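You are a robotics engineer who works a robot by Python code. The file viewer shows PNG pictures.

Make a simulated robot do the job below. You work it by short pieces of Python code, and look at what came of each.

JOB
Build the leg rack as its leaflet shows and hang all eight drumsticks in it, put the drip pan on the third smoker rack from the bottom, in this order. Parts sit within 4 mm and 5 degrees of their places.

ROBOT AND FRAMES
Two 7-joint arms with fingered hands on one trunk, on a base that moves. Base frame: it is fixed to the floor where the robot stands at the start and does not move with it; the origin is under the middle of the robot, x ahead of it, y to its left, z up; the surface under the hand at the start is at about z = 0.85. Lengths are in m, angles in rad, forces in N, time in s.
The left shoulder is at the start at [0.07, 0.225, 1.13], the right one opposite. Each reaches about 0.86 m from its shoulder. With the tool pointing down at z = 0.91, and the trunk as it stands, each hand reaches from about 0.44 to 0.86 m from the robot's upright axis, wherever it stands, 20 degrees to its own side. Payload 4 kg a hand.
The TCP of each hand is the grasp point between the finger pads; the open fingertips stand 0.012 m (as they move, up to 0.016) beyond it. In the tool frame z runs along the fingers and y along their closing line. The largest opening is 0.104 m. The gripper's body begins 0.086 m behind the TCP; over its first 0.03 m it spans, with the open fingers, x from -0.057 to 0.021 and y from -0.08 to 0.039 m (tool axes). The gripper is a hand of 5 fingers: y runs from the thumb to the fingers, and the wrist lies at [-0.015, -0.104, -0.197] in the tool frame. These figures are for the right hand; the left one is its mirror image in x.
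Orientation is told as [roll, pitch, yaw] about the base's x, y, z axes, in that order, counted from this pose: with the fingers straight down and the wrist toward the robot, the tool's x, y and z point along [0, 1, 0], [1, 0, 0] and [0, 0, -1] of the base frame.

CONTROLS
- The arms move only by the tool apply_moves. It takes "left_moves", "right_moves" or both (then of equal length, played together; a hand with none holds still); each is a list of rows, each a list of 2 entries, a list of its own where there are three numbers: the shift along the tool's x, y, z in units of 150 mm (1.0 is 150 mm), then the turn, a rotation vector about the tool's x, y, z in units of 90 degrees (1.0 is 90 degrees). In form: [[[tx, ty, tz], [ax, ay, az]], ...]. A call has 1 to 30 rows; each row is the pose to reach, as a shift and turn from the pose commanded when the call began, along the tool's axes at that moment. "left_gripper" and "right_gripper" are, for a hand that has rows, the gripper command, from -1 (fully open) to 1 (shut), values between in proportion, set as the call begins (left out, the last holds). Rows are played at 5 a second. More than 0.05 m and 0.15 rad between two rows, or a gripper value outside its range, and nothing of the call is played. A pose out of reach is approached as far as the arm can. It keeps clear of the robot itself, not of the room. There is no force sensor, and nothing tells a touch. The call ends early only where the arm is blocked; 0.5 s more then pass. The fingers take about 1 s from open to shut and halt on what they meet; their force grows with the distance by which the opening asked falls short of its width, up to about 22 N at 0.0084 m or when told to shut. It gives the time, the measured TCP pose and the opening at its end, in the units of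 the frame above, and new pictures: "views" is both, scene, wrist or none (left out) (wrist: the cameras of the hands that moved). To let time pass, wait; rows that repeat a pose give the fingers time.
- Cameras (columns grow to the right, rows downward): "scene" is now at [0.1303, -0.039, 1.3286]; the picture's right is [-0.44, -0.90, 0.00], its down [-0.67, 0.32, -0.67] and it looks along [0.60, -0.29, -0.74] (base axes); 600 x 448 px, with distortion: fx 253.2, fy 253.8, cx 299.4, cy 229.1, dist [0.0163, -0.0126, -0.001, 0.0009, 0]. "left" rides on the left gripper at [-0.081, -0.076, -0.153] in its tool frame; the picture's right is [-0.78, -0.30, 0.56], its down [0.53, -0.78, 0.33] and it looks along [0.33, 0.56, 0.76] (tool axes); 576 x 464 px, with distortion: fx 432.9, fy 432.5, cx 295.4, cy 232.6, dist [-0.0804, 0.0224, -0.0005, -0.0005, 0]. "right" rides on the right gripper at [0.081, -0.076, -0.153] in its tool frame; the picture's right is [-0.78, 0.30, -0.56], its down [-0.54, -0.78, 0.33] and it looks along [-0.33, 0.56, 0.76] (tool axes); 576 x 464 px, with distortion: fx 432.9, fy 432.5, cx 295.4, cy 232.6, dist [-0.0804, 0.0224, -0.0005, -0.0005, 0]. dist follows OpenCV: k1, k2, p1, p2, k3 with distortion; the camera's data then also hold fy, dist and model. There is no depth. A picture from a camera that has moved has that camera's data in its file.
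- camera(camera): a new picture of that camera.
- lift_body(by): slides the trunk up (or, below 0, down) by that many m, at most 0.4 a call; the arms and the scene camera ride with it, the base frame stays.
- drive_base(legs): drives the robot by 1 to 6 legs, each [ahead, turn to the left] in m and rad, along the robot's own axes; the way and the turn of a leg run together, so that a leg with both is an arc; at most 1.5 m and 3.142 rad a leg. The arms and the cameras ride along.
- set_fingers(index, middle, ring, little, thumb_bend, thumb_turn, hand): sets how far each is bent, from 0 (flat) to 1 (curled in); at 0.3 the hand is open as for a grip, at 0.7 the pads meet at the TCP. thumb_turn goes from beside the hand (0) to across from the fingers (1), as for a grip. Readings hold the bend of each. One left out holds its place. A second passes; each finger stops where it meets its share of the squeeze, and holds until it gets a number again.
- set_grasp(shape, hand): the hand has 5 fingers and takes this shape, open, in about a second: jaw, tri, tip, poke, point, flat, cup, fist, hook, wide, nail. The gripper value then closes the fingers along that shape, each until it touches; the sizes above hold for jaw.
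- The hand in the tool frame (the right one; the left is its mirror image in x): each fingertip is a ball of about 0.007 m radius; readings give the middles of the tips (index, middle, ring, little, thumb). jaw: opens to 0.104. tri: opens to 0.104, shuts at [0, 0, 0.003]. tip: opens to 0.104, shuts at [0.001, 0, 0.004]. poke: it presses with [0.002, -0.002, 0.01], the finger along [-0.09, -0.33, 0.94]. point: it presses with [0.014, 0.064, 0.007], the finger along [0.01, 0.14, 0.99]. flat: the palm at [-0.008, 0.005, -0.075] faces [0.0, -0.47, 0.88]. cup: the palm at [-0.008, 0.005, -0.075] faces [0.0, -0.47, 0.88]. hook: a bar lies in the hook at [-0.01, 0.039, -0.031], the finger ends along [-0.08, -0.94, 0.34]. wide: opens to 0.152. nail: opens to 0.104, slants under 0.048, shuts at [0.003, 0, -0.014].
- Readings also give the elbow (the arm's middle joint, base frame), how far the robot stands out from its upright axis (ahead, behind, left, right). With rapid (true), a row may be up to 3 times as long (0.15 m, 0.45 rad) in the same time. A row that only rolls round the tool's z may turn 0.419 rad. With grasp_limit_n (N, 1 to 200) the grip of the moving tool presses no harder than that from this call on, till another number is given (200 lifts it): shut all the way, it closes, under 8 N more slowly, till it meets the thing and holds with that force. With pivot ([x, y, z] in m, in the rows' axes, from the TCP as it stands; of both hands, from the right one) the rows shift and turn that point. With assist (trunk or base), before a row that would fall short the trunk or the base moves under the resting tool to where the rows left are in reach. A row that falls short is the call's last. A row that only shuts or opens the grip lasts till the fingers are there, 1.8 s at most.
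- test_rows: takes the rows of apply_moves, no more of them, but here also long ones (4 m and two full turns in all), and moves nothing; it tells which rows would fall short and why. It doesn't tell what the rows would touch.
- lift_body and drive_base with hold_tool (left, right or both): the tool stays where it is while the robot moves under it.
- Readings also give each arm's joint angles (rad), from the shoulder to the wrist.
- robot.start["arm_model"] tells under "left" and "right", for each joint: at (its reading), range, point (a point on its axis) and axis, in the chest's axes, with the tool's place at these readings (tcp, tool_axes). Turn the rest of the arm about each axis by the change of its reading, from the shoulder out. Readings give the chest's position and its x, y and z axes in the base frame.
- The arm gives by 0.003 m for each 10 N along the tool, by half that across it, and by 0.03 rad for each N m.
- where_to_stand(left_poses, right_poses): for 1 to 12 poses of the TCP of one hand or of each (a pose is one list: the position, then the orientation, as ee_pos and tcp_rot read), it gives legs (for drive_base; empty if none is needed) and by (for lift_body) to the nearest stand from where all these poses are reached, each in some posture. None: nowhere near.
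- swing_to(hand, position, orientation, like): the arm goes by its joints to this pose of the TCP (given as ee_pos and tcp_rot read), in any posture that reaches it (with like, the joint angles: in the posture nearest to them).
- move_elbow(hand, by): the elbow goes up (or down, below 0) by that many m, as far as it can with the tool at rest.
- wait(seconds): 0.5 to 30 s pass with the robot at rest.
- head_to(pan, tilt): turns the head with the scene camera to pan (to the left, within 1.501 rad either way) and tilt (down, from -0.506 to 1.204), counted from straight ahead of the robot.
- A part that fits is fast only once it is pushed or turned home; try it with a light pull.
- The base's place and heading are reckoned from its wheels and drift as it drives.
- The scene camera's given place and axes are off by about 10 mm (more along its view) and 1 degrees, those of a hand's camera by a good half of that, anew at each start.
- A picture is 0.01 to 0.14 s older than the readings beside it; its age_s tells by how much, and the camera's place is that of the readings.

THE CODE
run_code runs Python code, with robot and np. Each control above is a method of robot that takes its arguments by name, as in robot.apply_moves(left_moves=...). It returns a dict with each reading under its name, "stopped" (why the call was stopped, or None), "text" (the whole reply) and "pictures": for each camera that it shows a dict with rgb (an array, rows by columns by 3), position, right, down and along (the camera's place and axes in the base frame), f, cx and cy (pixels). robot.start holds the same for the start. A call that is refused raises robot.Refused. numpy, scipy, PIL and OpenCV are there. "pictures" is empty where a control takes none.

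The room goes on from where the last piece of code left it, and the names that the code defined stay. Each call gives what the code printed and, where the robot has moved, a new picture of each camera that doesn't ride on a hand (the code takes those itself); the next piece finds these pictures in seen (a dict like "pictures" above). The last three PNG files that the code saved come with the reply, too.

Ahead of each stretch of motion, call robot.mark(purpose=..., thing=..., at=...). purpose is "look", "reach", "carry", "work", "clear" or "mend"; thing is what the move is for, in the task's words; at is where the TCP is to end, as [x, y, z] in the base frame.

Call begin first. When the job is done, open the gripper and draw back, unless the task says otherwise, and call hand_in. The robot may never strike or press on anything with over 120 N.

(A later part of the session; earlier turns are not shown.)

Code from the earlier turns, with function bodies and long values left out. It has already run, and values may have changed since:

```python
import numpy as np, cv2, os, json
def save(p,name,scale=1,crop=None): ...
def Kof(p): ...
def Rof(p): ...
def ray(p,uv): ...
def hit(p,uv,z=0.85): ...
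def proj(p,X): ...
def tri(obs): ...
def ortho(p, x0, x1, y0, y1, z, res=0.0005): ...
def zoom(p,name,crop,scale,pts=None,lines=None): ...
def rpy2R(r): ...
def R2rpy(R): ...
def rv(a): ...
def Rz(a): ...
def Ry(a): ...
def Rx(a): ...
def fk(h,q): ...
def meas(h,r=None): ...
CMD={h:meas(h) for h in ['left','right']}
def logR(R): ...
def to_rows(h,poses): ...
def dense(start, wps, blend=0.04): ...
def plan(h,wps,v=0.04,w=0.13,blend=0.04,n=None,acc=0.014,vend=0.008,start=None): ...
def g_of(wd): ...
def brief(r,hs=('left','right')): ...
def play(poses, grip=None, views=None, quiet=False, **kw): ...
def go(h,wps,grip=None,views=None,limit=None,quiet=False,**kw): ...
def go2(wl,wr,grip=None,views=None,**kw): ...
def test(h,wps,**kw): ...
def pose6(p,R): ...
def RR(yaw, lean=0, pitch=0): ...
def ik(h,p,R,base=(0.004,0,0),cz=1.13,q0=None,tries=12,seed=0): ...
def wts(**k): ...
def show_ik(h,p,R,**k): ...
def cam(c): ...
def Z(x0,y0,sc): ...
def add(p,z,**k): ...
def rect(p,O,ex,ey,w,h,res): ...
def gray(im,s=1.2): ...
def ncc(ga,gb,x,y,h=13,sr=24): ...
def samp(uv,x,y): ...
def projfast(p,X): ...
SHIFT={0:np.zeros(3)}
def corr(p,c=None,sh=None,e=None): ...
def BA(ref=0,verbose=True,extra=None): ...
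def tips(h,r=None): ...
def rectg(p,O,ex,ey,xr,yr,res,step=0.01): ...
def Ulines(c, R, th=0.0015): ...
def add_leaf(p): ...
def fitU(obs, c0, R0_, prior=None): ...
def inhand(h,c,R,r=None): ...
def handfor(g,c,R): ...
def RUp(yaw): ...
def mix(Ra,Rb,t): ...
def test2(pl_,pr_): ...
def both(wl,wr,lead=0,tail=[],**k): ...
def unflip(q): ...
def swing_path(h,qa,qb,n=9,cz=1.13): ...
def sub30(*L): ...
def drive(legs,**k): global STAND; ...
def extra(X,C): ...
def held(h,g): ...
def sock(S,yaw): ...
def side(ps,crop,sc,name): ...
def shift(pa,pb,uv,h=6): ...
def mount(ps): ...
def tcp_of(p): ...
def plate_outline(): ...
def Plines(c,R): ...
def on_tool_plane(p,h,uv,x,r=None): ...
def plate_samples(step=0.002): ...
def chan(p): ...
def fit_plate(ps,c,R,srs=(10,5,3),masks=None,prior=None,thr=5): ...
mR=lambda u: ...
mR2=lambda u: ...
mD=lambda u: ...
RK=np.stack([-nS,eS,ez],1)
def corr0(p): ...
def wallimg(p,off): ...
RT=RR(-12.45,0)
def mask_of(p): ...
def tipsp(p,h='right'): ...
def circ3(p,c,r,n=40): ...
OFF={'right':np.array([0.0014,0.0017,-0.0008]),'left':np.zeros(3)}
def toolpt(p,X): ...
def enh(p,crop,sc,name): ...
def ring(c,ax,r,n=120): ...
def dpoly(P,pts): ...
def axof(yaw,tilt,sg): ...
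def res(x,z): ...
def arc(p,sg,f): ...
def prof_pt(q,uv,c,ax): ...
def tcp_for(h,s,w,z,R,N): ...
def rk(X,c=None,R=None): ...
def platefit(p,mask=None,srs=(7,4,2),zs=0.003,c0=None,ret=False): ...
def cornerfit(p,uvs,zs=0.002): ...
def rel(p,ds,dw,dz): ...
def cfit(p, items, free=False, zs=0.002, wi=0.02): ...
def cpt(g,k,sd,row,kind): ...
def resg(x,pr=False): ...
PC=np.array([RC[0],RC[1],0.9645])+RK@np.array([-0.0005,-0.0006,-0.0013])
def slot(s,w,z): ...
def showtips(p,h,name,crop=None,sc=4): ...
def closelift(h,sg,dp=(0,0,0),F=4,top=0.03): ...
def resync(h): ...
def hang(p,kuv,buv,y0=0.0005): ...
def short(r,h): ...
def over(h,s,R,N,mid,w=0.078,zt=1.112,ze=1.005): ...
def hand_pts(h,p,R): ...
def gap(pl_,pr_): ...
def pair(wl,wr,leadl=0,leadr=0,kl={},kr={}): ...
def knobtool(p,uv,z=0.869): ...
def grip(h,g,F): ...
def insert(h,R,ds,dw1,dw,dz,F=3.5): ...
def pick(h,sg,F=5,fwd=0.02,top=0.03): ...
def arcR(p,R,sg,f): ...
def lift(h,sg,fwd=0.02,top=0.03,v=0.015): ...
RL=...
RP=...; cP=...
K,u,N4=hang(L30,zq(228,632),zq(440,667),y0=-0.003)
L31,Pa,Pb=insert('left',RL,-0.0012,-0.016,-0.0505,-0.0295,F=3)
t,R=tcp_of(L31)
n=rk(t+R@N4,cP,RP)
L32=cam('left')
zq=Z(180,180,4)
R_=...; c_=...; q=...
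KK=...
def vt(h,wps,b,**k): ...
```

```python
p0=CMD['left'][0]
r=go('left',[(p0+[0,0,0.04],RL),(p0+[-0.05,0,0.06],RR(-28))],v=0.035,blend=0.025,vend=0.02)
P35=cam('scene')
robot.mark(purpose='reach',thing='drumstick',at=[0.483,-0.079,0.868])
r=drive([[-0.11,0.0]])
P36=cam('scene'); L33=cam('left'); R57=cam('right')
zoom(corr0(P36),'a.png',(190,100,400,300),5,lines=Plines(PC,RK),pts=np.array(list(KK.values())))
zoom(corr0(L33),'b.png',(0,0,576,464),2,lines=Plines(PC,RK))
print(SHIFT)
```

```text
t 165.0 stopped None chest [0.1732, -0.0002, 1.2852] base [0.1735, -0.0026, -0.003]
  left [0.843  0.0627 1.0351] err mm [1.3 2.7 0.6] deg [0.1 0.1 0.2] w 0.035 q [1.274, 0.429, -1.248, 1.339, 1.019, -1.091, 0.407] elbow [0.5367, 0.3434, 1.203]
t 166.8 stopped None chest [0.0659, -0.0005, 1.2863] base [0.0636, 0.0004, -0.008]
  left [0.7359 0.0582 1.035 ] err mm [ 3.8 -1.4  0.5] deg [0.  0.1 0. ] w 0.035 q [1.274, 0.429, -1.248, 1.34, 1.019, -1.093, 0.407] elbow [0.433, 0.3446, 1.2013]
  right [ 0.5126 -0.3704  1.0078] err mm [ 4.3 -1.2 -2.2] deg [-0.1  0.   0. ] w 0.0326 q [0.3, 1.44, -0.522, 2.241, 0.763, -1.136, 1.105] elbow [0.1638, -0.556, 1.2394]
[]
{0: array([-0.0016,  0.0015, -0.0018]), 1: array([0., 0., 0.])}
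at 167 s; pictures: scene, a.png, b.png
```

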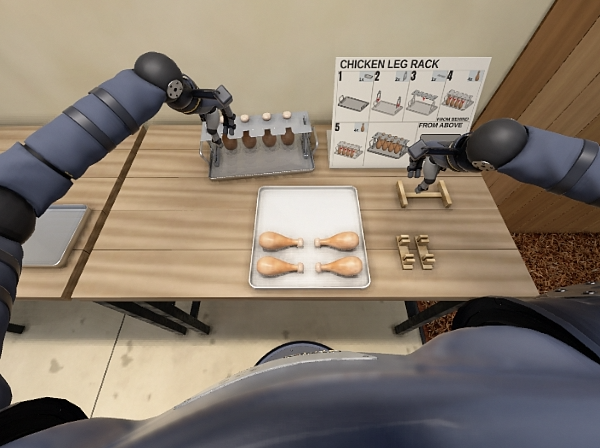

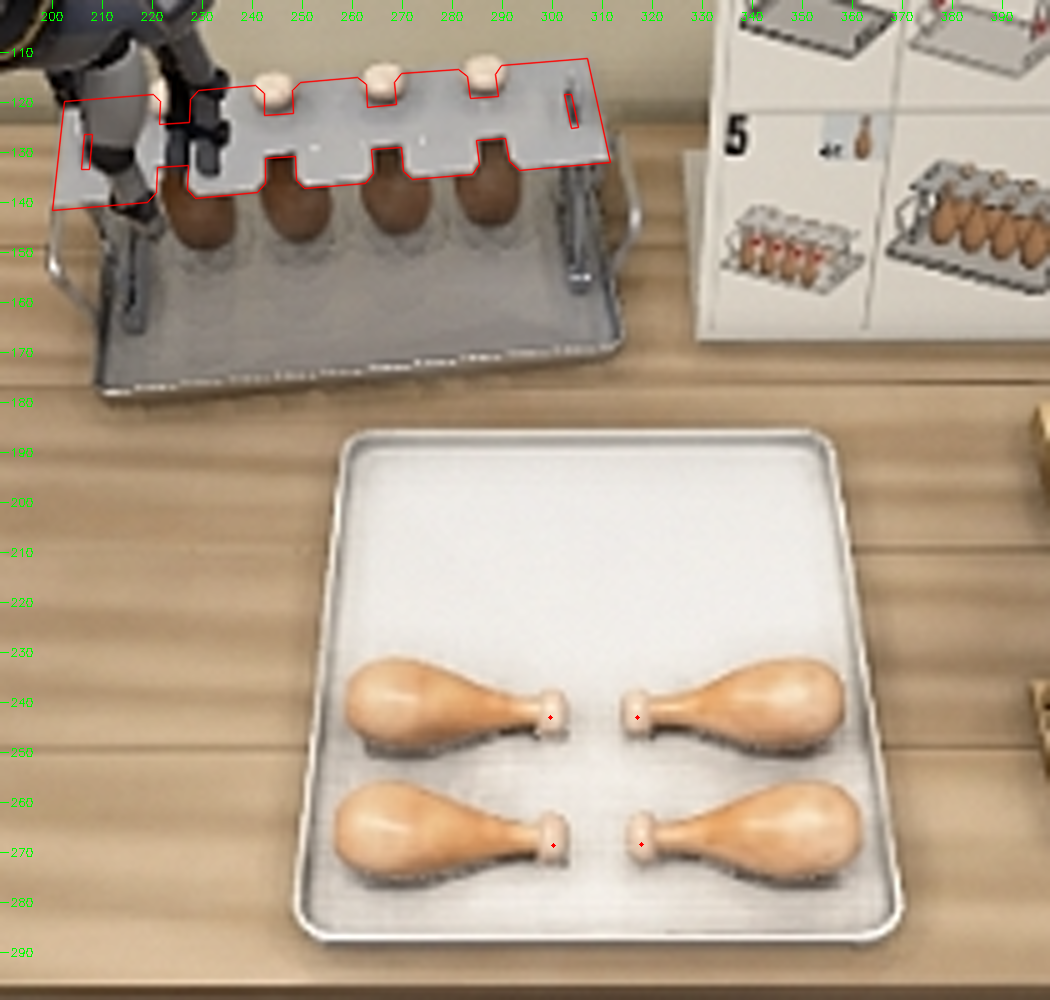

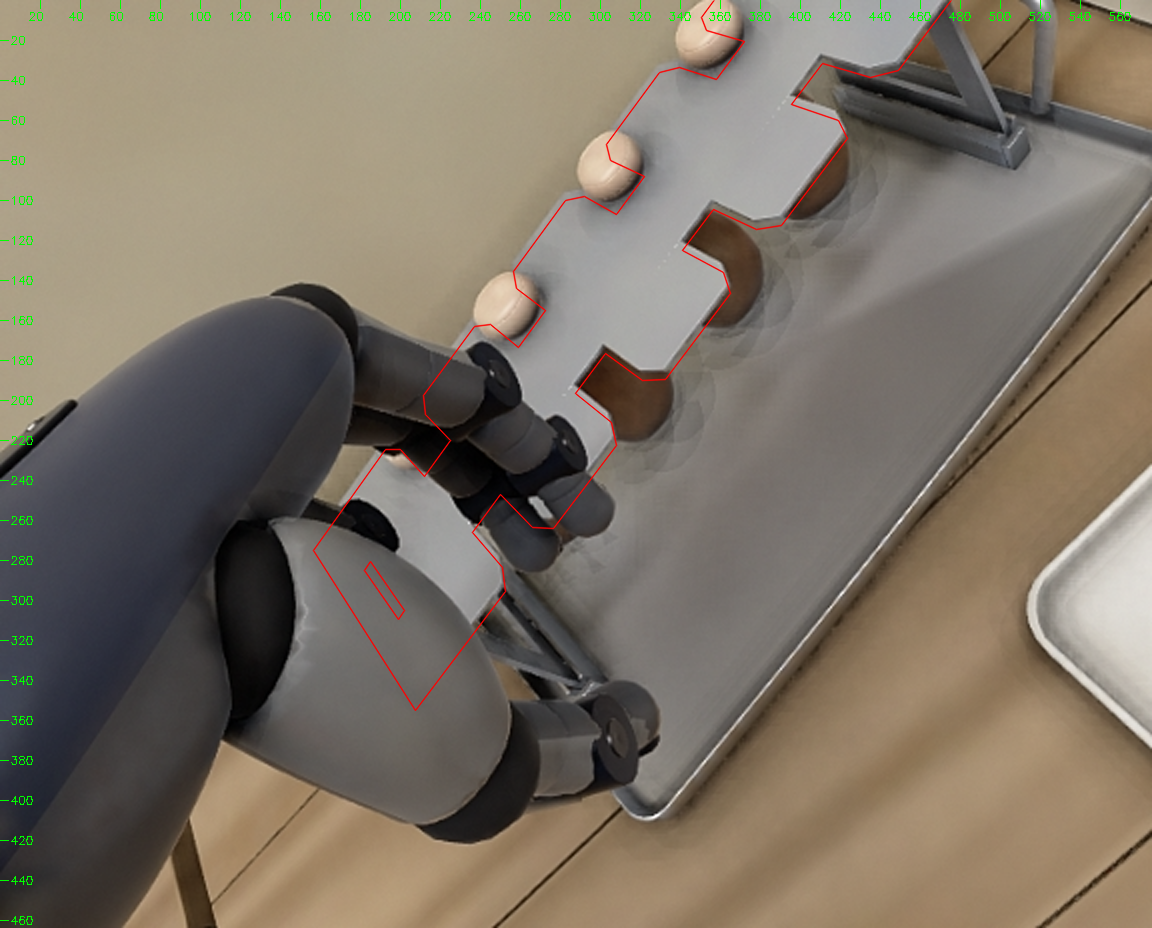

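```python
for h in CMD: CMD[h]=(CMD[h][0]+np.array([0.003,-0.0035,0]),CMD[h][1])
z5=Z(190,100,5)
for nm,uv in (('L3',(551,713)),('L4',(553,840)),('R3',(636,712)),('R4',(642,838))):
    X=hit(corr0(P36),z5(*uv),0.869); print(nm,X,X-KK[nm]); KK[nm]=X-[0.001,0.0005,0]
z2=Z(0,0,2)
q,c_,R_=cornerfit(L33,[z2(*p) for p in [(820,56),(790,97),(711,201),(680,242),(603,345),(573,385),(845,130),(729,286),(566,193)]])
OFF['left']=np.array([0.0015,0.0018,0.0013])
Gm=KK['L3']+RT@np.array([0.0022,0,0]); Gm[2]=0.8677; Gc=Gm-OFF['left']
wps=[(Gc+[0.03,0.01,0.10],RT),(Gc+[0,0,0.05],RT),(Gc,RT)]
tr=test('left',wps,blend=0.04)
if 'every row' in tr['text']:
    r=go('left',wps,v=0.04,blend=0.04,grip=g_of(0.038),limit=9)
    L34=cam('left'); showtips(L34,'left','a.png'); print(r['left_fingertips'],short(r,0))
```

```text
L3 [ 0.4852 -0.0803  0.869 ] [ 0.002  -0.0008  0.001 ]
L4 [ 0.4143 -0.0654  0.869 ] [ 0.0023 -0.0004  0.001 ]
R3 [ 0.4758 -0.1249  0.869 ] [ 0.0028 -0.0001  0.001 ]
R4 [ 0.4054 -0.1096  0.869 ] [ 0.0029 -0.0011  0.001 ]
shift [2.1 2.5 0.5] yaw -0.22 rms 0.26
left 12 rows: every row is in reach
left fingertips at the last pose, as now bent (base frame): [[0.504, -0.09, 0.864], [0.508, -0.073, 0.864], [0.481, -0.051, 0.924], [0.482, -0.039, 0.93], [0.458, -0.072, 0.865]]
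t 169.5 stopped None chest [0.0654, 0.0005, 1.2853] base [0.0637, 0.0004, -0.008]
  left [ 0.4819 -0.0756  0.867 ] err mm [-1.3  4.8  0.6] deg [ 0.1 -0.2  0. ] w 0.0381 q [0.874, 0.206, -1.602, 1.824, 0.225, -1.485, 1.442] elbow [0.3869, 0.2692, 1.0741]
[[-0.0084, 0.0259, 0.0044], [0.0089, 0.0261, 0.0038], [0.0249, -0.007, -0.0562], [0.0367, -0.0089, -0.0626], [-0.0006, -0.0269, 0.0032]] False
at 170 s; pictures: scene, a.png
```

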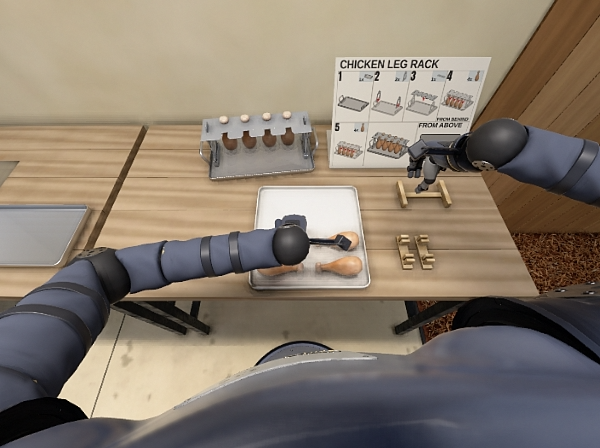

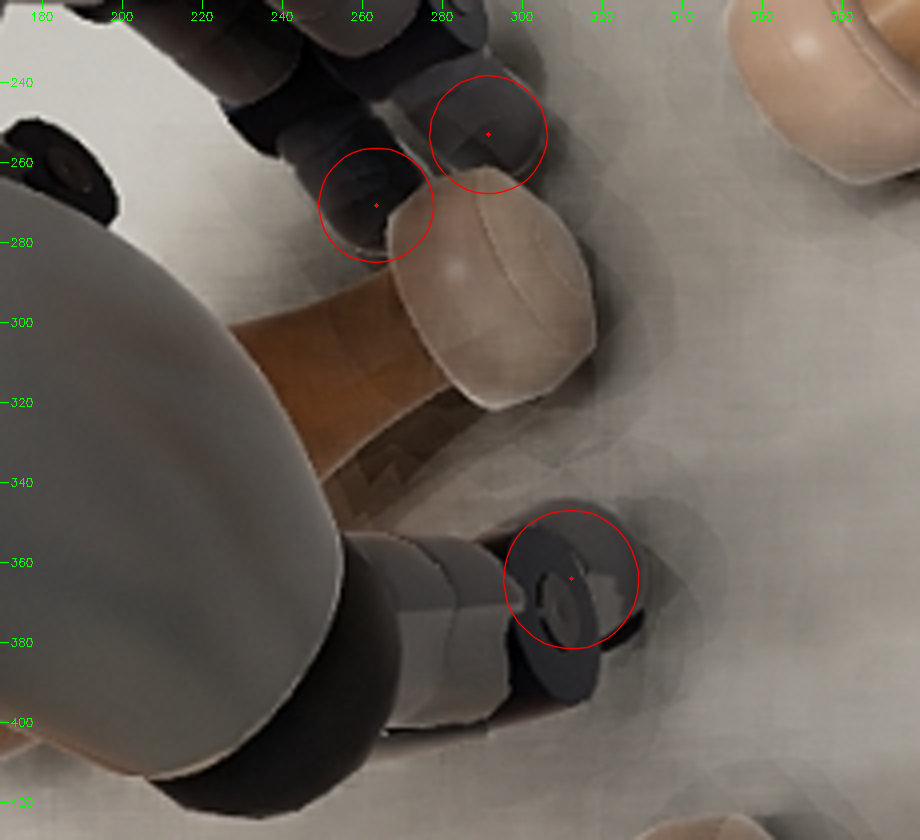

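```python
TGT={'left':np.array([-0.0028,-0.0008,-0.0012]),'right':np.array([0.0015,-0.001,-0.0018])}
def settle(h,pic,uv,F=5):
    k=knobtool(pic,uv); dd=k-TGT[h]; dd[2]=np.clip(dd[2],-0.001,0.002); print('shift',np.round(dd*1000,1))
    p,R=CMD[h]; p1=p+R@dd
    r=play({h:[(p1,R)]},{h:1.0},grasp_limit_n=F,quiet=True); print(r[h+'_gripper_width'])
    if r[h+'_gripper_width']>0.0205: r=grip(h,1.0,F)
    f=r[h+'_fingertips']; print(f[0],f[1],f[4]); return r,(f[0][1]-f[1][1]>-0.0012 and 0.014<r[h+'_gripper_width']<0.0235)
r,ok=settle('left',L34,Z(170,220,4)(492,288))
L35=cam('left'); showtips(L35,'left','a.png',(210,225,380,400),5); print(ok)
if ok:
    robot.mark(purpose='carry',thing='drumstick',at=[float(x) for x in slot(-0.032,-0.028,0.976)])
    r=lift('left',1,fwd=0.015,top=0.02,v=0.014)
    L36=cam('left'); print(r['left_fingertips'],short(r,0)); showtips(L36,'left','b.png',(200,220,420,400),5)
```

```text
knob [ 0.4857 -0.0828  0.869 ] tool [-5.   5.1 -0.7] tcp [ 0.4818 -0.0769  0.8683]
shift [-2.2  5.9  0.5]
0.0278
t 170.9 w 0.0201 [[-0.0088, 0.018, 0.0041], [0.008, 0.0156, 0.0047], [0.0002, -0.0181, 0.0036]]
[-0.0088, 0.018, 0.0041] [0.008, 0.0156, 0.0047] [0.0002, -0.0181, 0.0036]
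True
t 173.4 stopped None chest [0.066, 0.0005, 1.2849] base [0.0637, 0.0004, -0.008]
  left [ 0.5086 -0.0613  0.9931] err mm [0.8 3.  2.2] deg [0.1 0.3 0.1] w 0.0165 q [1.068, 0.236, -1.407, 1.991, 0.492, -1.681, 1.344] elbow [0.4239, 0.282, 1.1315]
[[-0.008, 0.0135, 0.0033], [0.0088, 0.0164, 0.0039], [0.0255, -0.0052, -0.0642], [0.0374, -0.0072, -0.0685], [-0.0016, -0.0155, 0.0031]] False
at 173 s; pictures: scene, a.png, b.png
```

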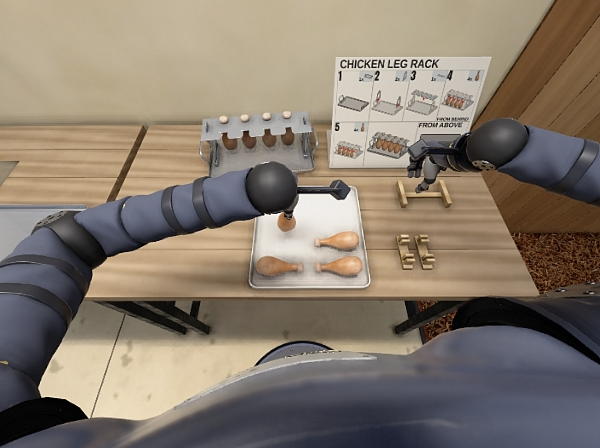

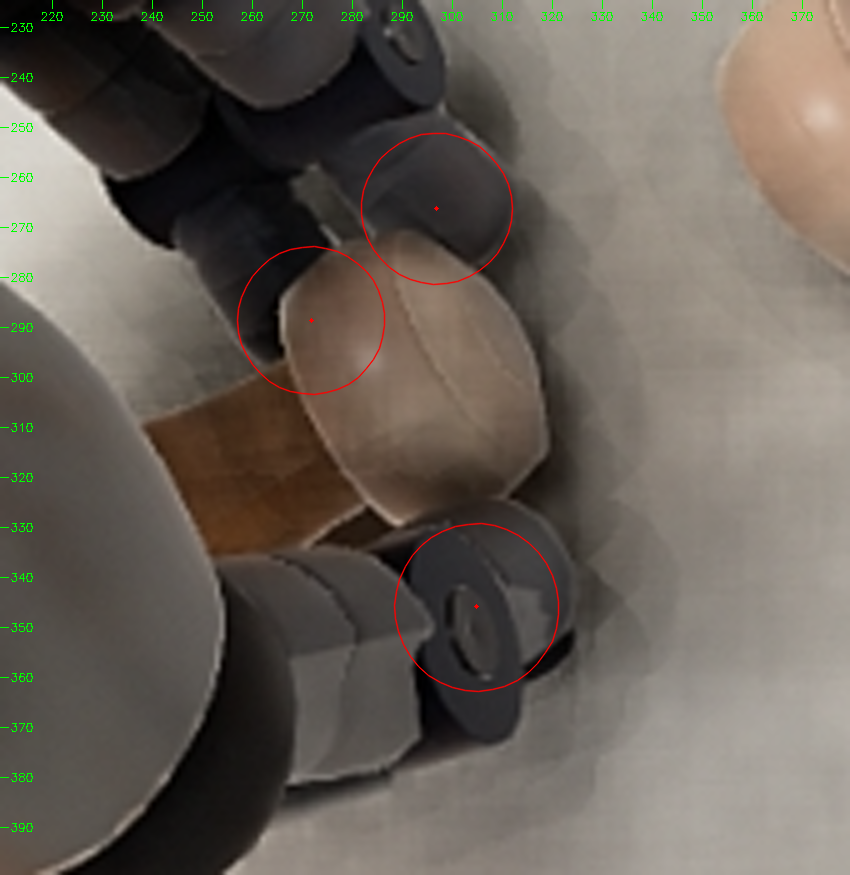

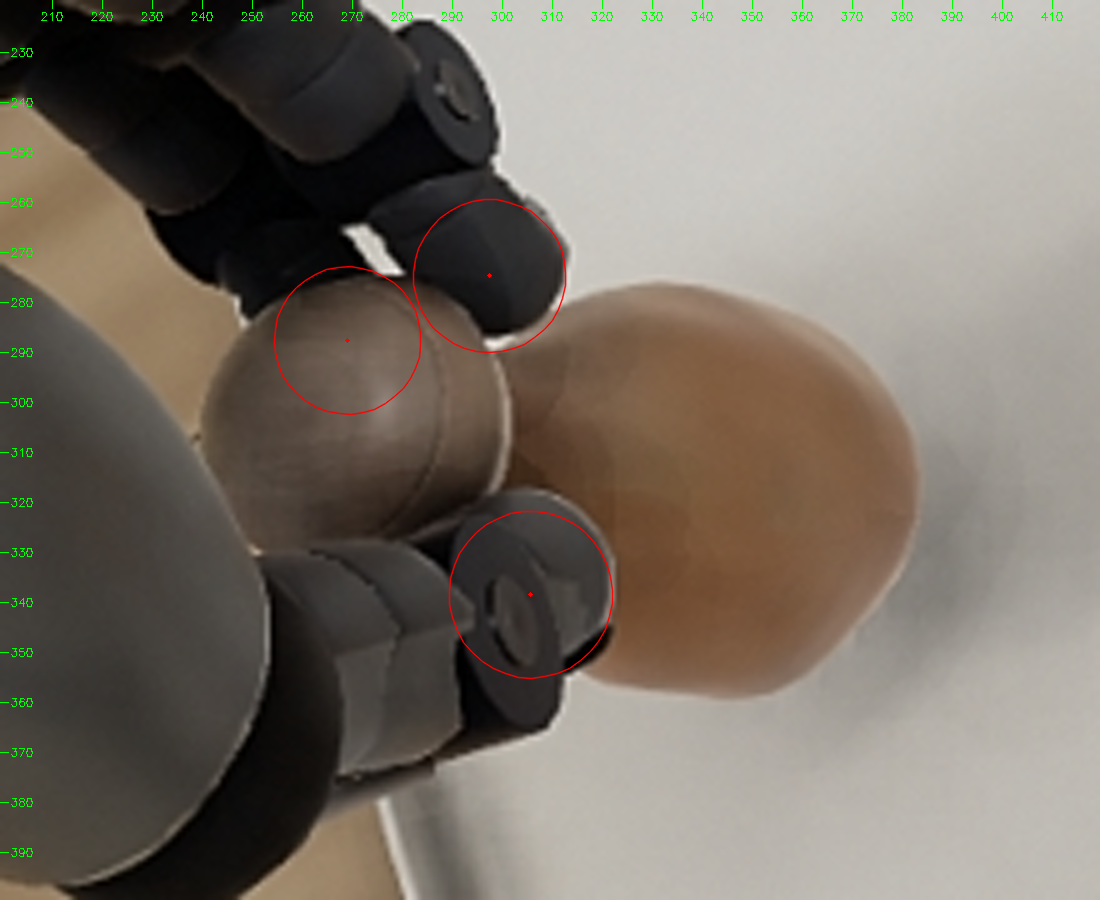

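```python
PC=PC+RK@np.array([0.0015,0.002,0])
z5=Z(200,220,5)
K,u,N5=hang(L36,z5(356,425),z5(700,490),y0=-0.001)
OFF['left']=np.array([0.0008,0.003,0.001])
RL=RR(-12,0); s0=-0.032; p0=CMD['left'][0]
wps=[(p0+[0.05,0.012,0.02],RT),(tcp_for('left',s0,-0.088,1.005,RL,N5*[1,1,0]),RL)]
tr=test('left',wps+[(tcp_for('left',s0,-0.062,0.975,RL,N5*[1,1,0]),RL),(tcp_for('left',s0,-0.024,0.975,RL,N5*[1,1,0]),RL)],v=0.03,blend=0.04)
if 'every row' in tr['text']:
    r=go('left',wps,v=0.03,blend=0.04,limit=3)
    L37=cam('left'); P37=cam('scene'); print(r['left_fingertips'],short(r,'left'))
    zoom(corr0(L37),'a.png',(196,20,576,384),3,lines=Plines(PC,RK))
    zoom(corr0(P37),'b.png',(190,70,340,200),6)
```

```text
knob [  0.8  -1.  -12.1] body [ 5.3 10.1 62.9] tilt x,y [3.4 8.4] neck [ 2.3  2.7 12.7]
left 14 rows: every row is in reach
left fingertips at the last pose, as now bent (base frame): [[0.847, -0.005, 0.972], [0.853, 0.011, 0.971], [0.835, 0.031, 1.039], [0.836, 0.043, 1.044], [0.82, 0.007, 0.972]]
t 176.1 stopped None chest [0.0661, 0.0005, 1.285] base [0.0637, 0.0004, -0.008]
  left [0.7719 0.0112 1.0061] err mm [-0.1  3.8  2.1] deg [ 0.2  0.1 -0.1] w 0.0179 q [1.255, 0.176, -1.241, 1.061, 0.773, -1.127, 0.689] elbow [0.4504, 0.2594, 1.1918]
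[[-0.008, 0.0135, 0.0033], [0.009, 0.0143, 0.0038], [0.025, -0.0057, -0.0603], [0.0373, -0.0075, -0.0658], [0.0002, -0.0162, 0.0028]] False
at 176 s; pictures: scene, a.png, b.png
```

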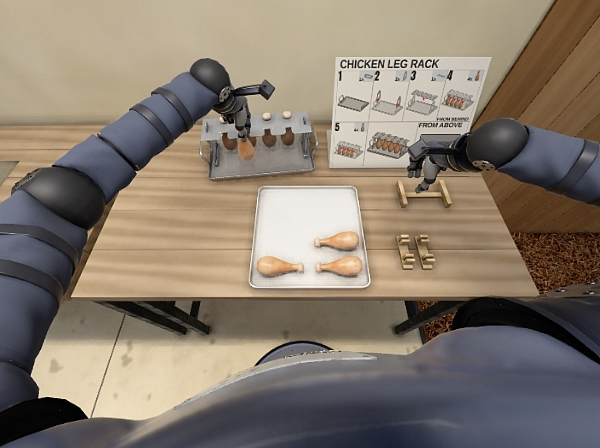

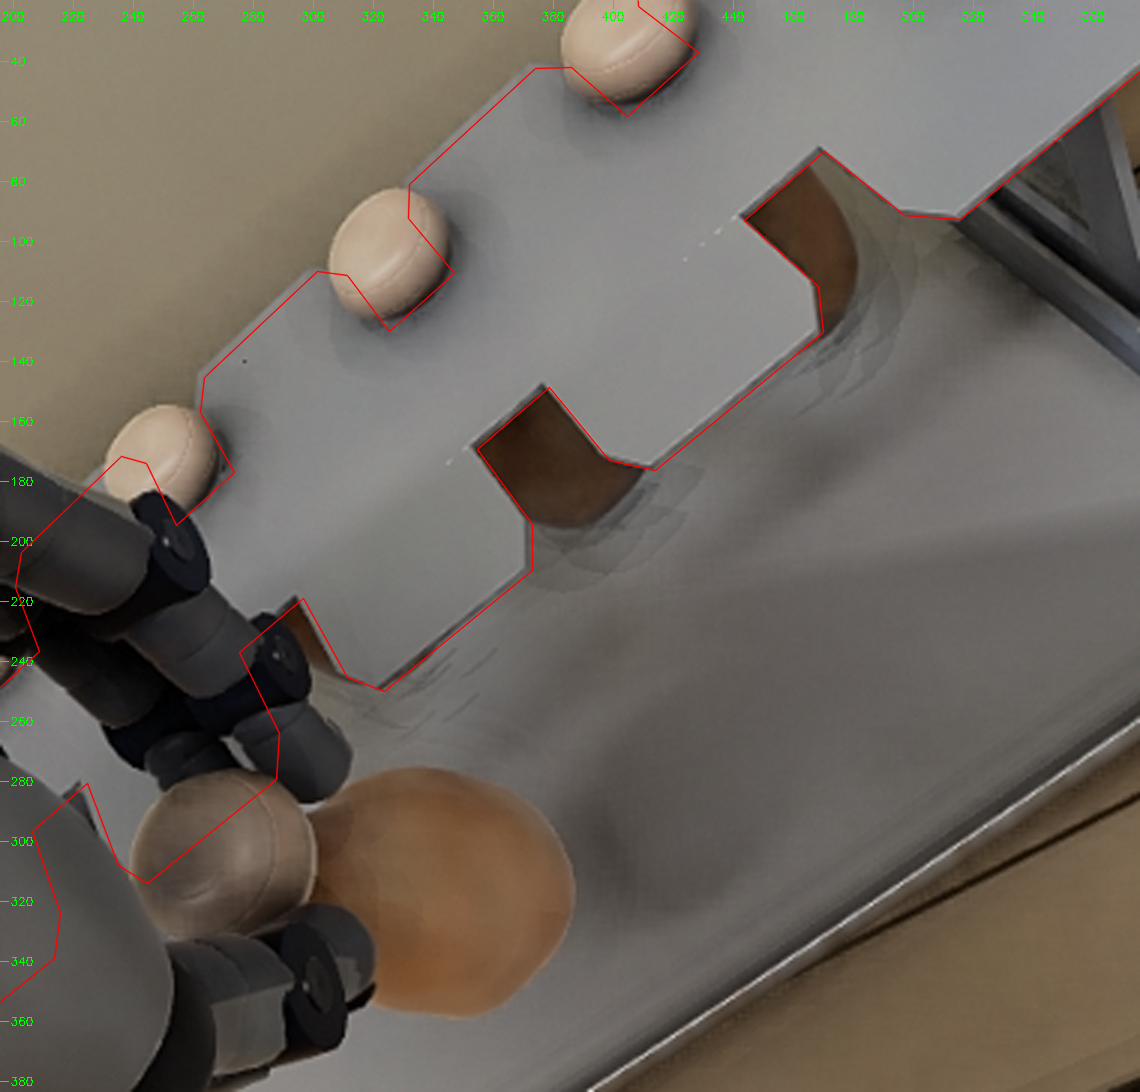

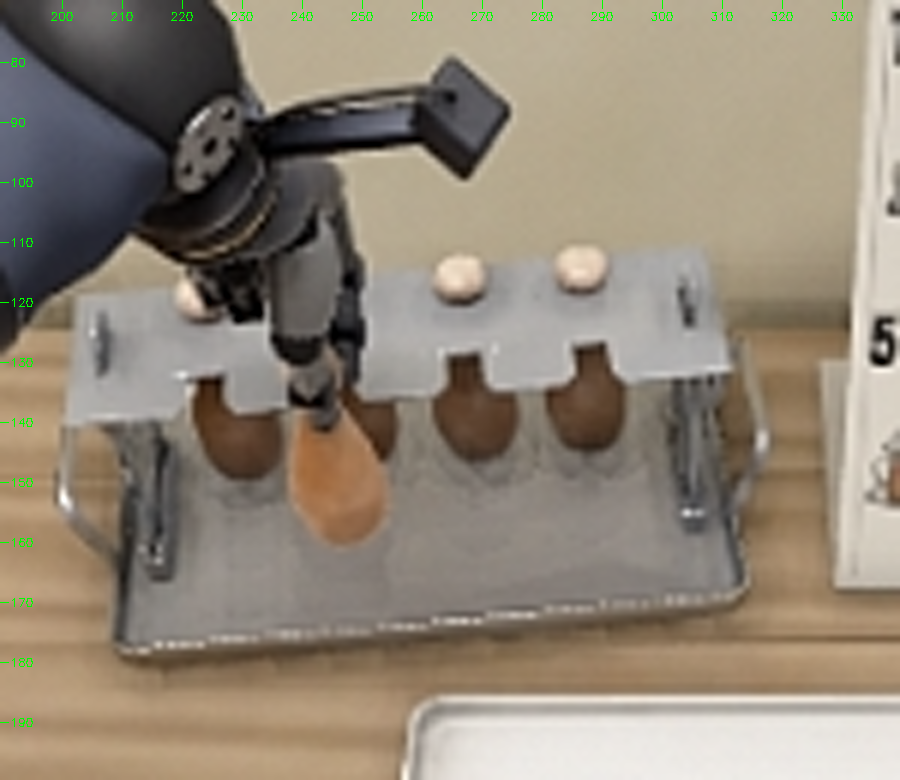

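```python
zq=Z(196,20,3)
q,cP,RP=cornerfit(L37,[zq(*p) for p in [(819,146),(739,215),(542,383),(471,446),(297,594),(951,213),(815,328),(649,465),(378,685),(200,373),(531,64)]])
K,u,N5=hang(L37,zq(223,858),zq(446,892),y0=-0.001)
t,R=tcp_of(L37); print('tcp',rk(t,cP,RP),'tips',[rk(x,cP,RP) for x in tipsp(L37,'left')[[0,1,4]]],'neck',rk(t+R@N5,cP,RP),'knob',rk(t+R@K,cP,RP))
X,e=tri([(q,zq(446,892)),(corr0(P37),Z(190,70,6)(339,487))]); print('body',rk(X,cP,RP),toolpt(L37,X),e)
```

```text
shift [-0.3  1.4  0.6] yaw -0.06 rms 0.35
knob [  1.6  -1.  -11.7] body [ 2.7  9.2 63.6] tilt x,y [0.8 7.7] neck [ 2.   2.3 12.7]
tcp [-30.9 -92.3  43.8] tips [array([-21.4, -79.8,  40.4]), array([-38.2, -77.1,  39.9]), array([ -32.9, -108.4,   41. ])] neck [-32.6 -89.8  31.1] knob [-32.6 -93.   55.5]
body [-36.7 -78.8 -28.1] [0.0072 0.013  0.0718] [array([-1.7,  0.4]), array([0.3, 0.1])]
at 176 s; pictures: none, as the robot has not moved
```

```python
L38,Pa,Pb=insert('left',RL,0.0012,0.022,0.062,-0.0305,F=3)
t,R=tcp_of(L38); n=rk(t+R@N5,cP,RP); print('neck',n,'tcp',rk(t,cP,RP))
zoom(corr0(L38),'a.png',(200,140,480,424),4,lines=Plines(cP,RP))
side([Pa,Pb],(190,70,340,200),5,'b.png')
print([shift(Pa,Pb,uv) for uv in ((201,140),(311,132),(210,178),(313,168),(330,167))])
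```

```text
t 178.3 stopped None chest [0.0634, 0.0003, 1.2849] base [0.0636, 0.0004, -0.008]
  left [0.8328 0.0036 0.9747] err mm [-0.8  3.2  1.2] deg [0.2 0.1 0. ] w 0.016 q [1.321, -0.119, -1.23, 0.37, 0.927, -0.853, 0.354] elbow [0.4514, 0.1655, 1.2135]
[[-0.008, 0.0139, 0.0034], [0.009, 0.0143, 0.0038], [0.0002, -0.0162, 0.0028]] False
neck [-32.1 -30.   -1.3] tcp [-30.3 -32.5  11.4]
[None, array([-0.24,  0.25]), None, array([0.05, 0.21]), array([0.06, 0.25])]
at 178 s; pictures: scene, a.png, b.png
```

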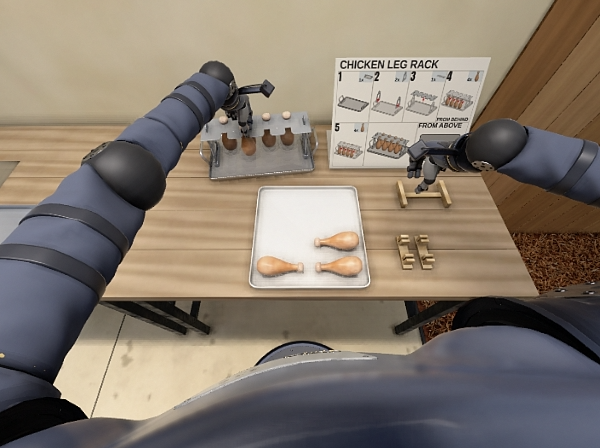

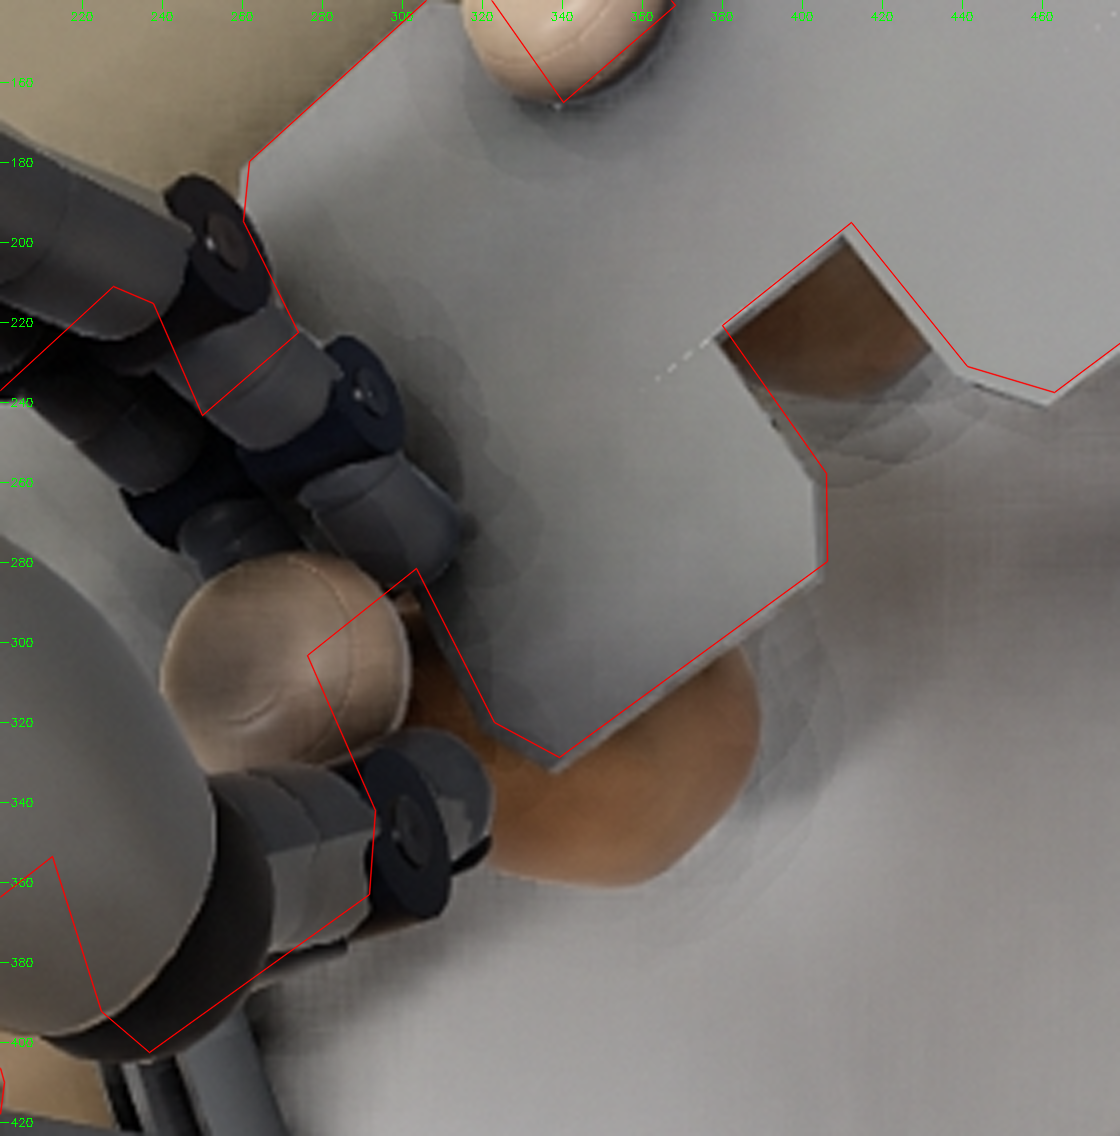

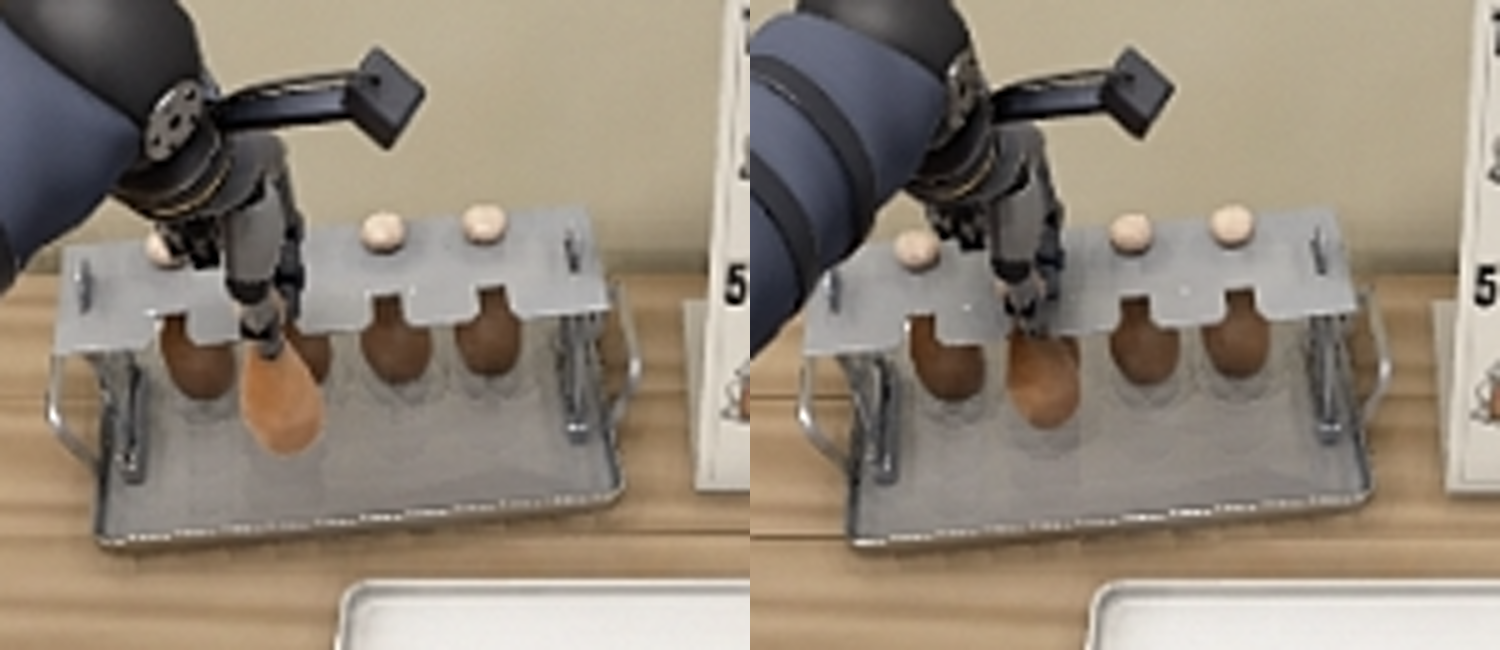

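```python
def release(h,R,ds,dw,wd=0.033):
    pB=CMD[h][0].copy(); robot.mark(purpose='clear',thing='drumstick',at=[float(x) for x in pB+[0,0,0.045]])
    r=play({h:[(rel(pB,ds*f,dw*f,0),R) for f in (0.6,1.0)]},{h:g_of(wd)},grasp_limit_n=5,quiet=True)
    if r[h+'_gripper_width']<wd-0.003: r=grip(h,g_of(wd),5)
    brief(r,[h]); return cam(h)
L39=release('left',RL,0,0.003)
zoom(corr0(L39),'a.png',(200,140,480,424),4,lines=Plines(cP,RP))
```

```text
t 179.8 w 0.0327 [[-0.0094, 0.0231, 0.0043], [0.0093, 0.0243, 0.0038], [0.0006, -0.0253, 0.0032]]
t 179.8 stopped None chest [0.0638, -0.0009, 1.2865] base [0.0637, 0.0004, -0.008]
  left [0.8363 0.0038 0.9758] err mm [-0.3  3.7  2.3] deg [ 0.2 -0.  -0.1] w 0.0327 q [1.335, -0.159, -1.213, 0.281, 0.946, -0.827, 0.302] elbow [0.4492, 0.1507, 1.2147]
at 180 s; pictures: scene, a.png
```

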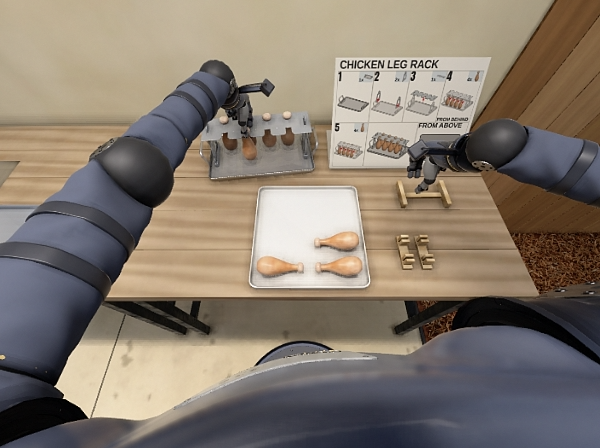

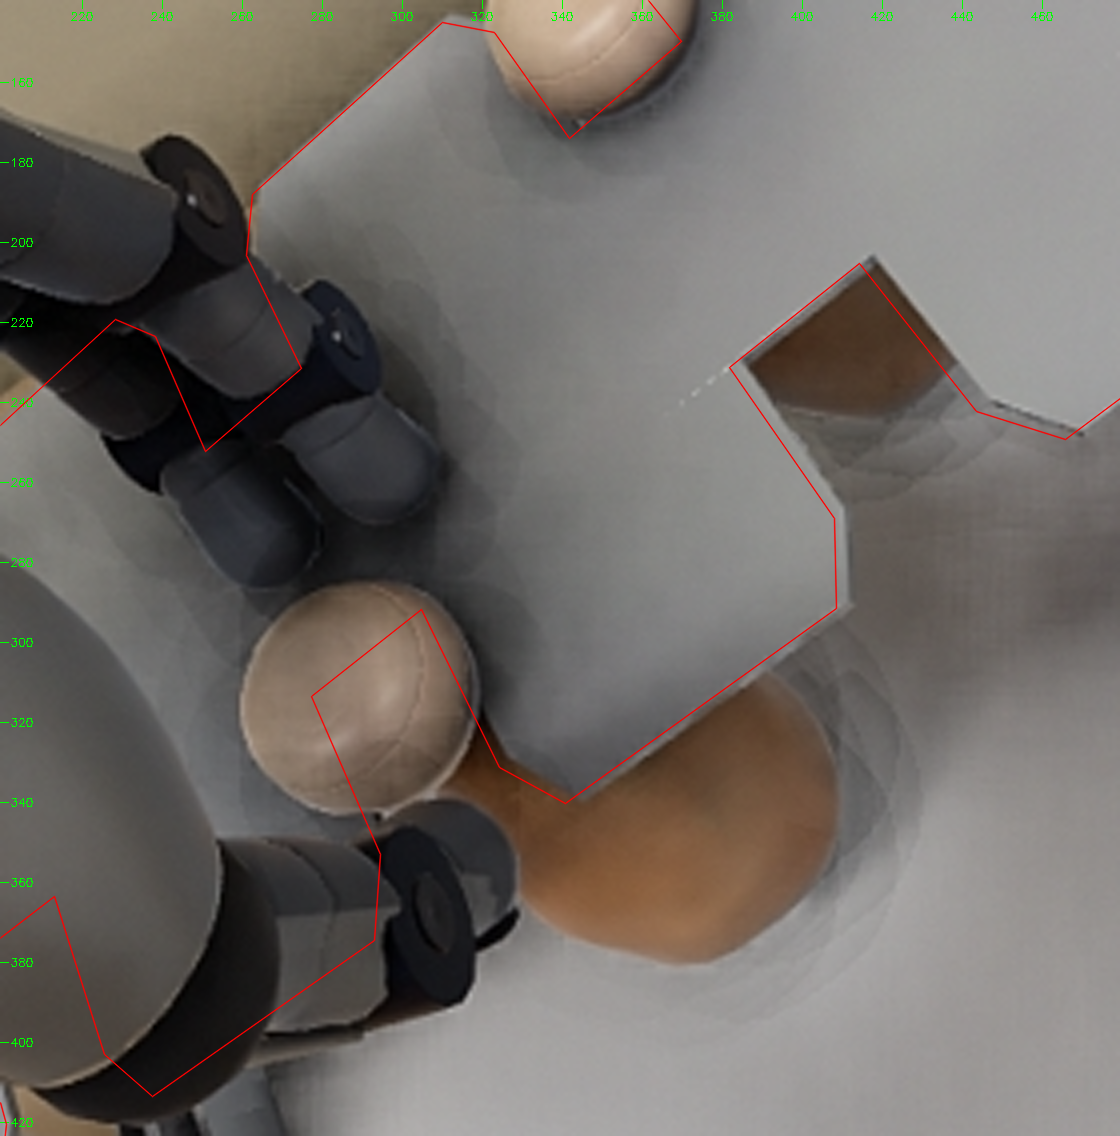

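```python
zq=Z(200,140,4)
q,c_,R_=cornerfit(L39,[zq(*p) for p in [(874,255),(742,360),(844,508),(847,602),(573,793),(504,757),(992,402),(1083,431),(256,188),(452,15)]])
print(rk(hit(q,zq(361,698),c_[2]+0.0065),c_,R_), 'body',rk(hit(q,zq(668,800),c_[2]+0.0065-0.077),c_,R_))
```

```text
shift [1.4 1.1 1.1] yaw -0.24 rms 0.6
[-33.1 -28.3   6.5] body [-32.6 -30.  -70.5]
at 180 s; pictures: none, as the robot has not moved
```

```python
Gc=np.array([0.4885,-0.0838,0.8662])+(KK['L4']-KK['L3']); p0=CMD['left'][0]
wps=[(p0+[-0.004,0,0.04],RL),(np.array([0.66,-0.02,1.01]),RT),(Gc+[0.02,0,0.08],RT),(Gc+[0,0,0.045],RT),(Gc,RT)]
tr=test('left',wps+[(arcR(Gc,RT,1,1),RT),(arcR(Gc,RT,1,1)+[0.02,0,0.02],RT)],blend=0.04)
if 'every row' in tr['text']:
    robot.mark(purpose='reach',thing='drumstick',at=[float(x) for x in Gc])
    r=go('left',wps,v=0.04,blend=0.035,grip=g_of(0.037),limit=9)
    L40=cam('left'); showtips(L40,'left','a.png'); print(r['left_fingertips'],short(r,0))
```

```text
left 19 rows: every row is in reach
left fingertips at the last pose, as now bent (base frame): [[0.462, -0.06, 0.988], [0.467, -0.043, 0.988], [0.44, -0.02, 1.047], [0.441, -0.009, 1.054], [0.417, -0.041, 0.989]]
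t 183.5 stopped None chest [0.064, -0.0008, 1.2869] base [0.0637, 0.0004, -0.008]
  left [ 0.4174 -0.0654  0.8656] err mm [-0.1  3.5 -0.6] deg [0.2 0.1 0.1] w 0.0366 q [0.929, 0.206, -1.791, 1.988, 0.215, -1.599, 1.655] elbow [0.3948, 0.2717, 1.0895]
[[-0.0085, 0.0265, 0.0044], [0.0084, 0.026, 0.004], [0.0256, -0.0071, -0.0556], [0.0361, -0.0085, -0.06], [0.0003, -0.0261, 0.0028]] False
at 184 s; pictures: scene, a.png
```

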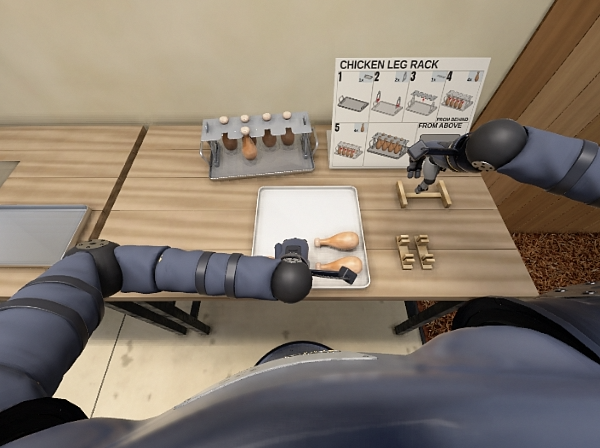

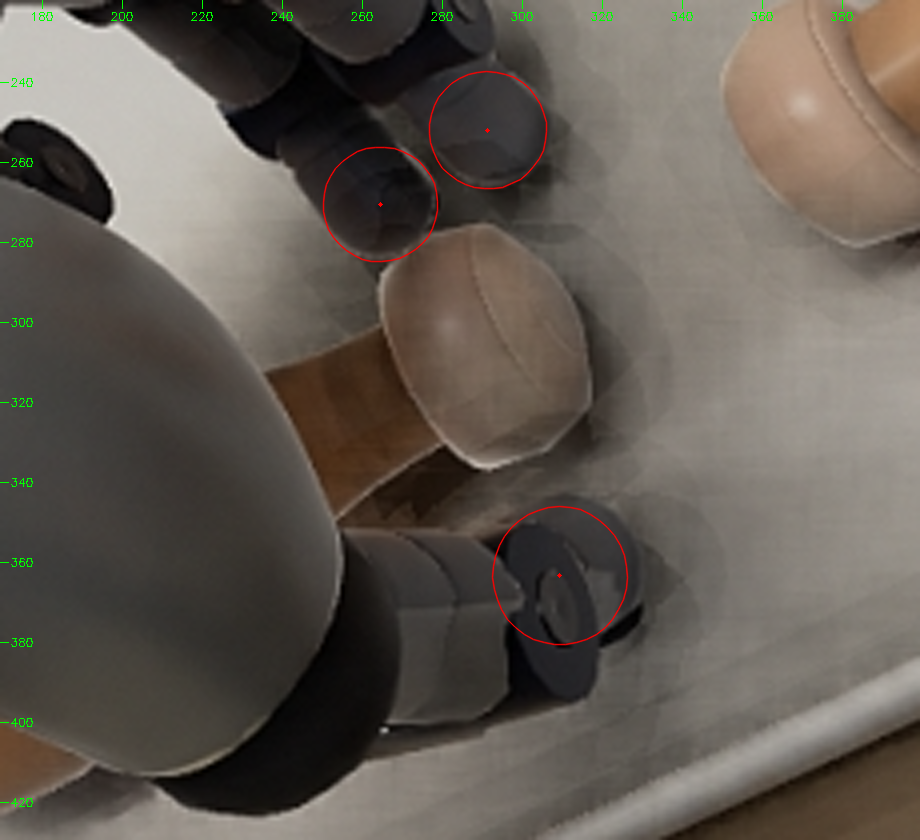

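```python
k=knobtool(L40,Z(170,220,4)(486,346))
def settle2(h,dd,F=5):
    p,R=CMD[h]; p1=p+R@np.array(dd)
    r=play({h:[(p1,R)]},{h:1.0},grasp_limit_n=F,quiet=True); print(r[h+'_gripper_width'])
    if r[h+'_gripper_width']>0.0205: r=grip(h,1.0,F)
    f=r[h+'_fingertips']; print(f[0],f[1],f[4]); return r,(f[0][1]-f[1][1]>-0.0012 and 0.014<r[h+'_gripper_width']<0.0235)
r,ok=settle2('left',[0.001,-0.0003,0])
L41=cam('left'); showtips(L41,'left','a.png',(210,225,380,400),5); print(ok)
if ok:
    robot.mark(purpose='carry',thing='drumstick',at=[float(x) for x in slot(-0.096,-0.028,0.976)])
    r=lift('left',1,fwd=0.015,top=0.02,v=0.014)
    L42=cam('left'); print(r['left_fingertips'],short(r,0)); showtips(L42,'left','b.png',(200,220,420,400),5)
```

```text
knob [ 0.4145 -0.0661  0.869 ] tool [-3.  -1.7 -2.8] tcp [ 0.4168 -0.0635  0.8662]
0.0236
t 184.9 w 0.018 [[-0.009, 0.0156, 0.0034], [0.0086, 0.0142, 0.005], [-0.0003, -0.0198, 0.003]]
[-0.009, 0.0156, 0.0034] [0.0086, 0.0142, 0.005] [-0.0003, -0.0198, 0.003]
True
t 187.3 stopped None chest [0.0637, -0.0011, 1.2872] base [0.0637, 0.0004, -0.008]
  left [ 0.4374 -0.0461  0.9916] err mm [0.6 2.2 0.4] deg [0.2 0.2 0. ] w 0.0151 q [1.107, 0.251, -1.557, 2.21, 0.489, -1.799, 1.567] elbow [0.4254, 0.286, 1.1423]
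[[-0.0077, 0.0119, 0.0039], [0.0082, 0.0142, 0.0036], [0.0249, -0.0049, -0.0634], [0.0374, -0.0059, -0.0694], [-0.0007, -0.0164, 0.0029]] False
at 187 s; pictures: scene, a.png, b.png
```

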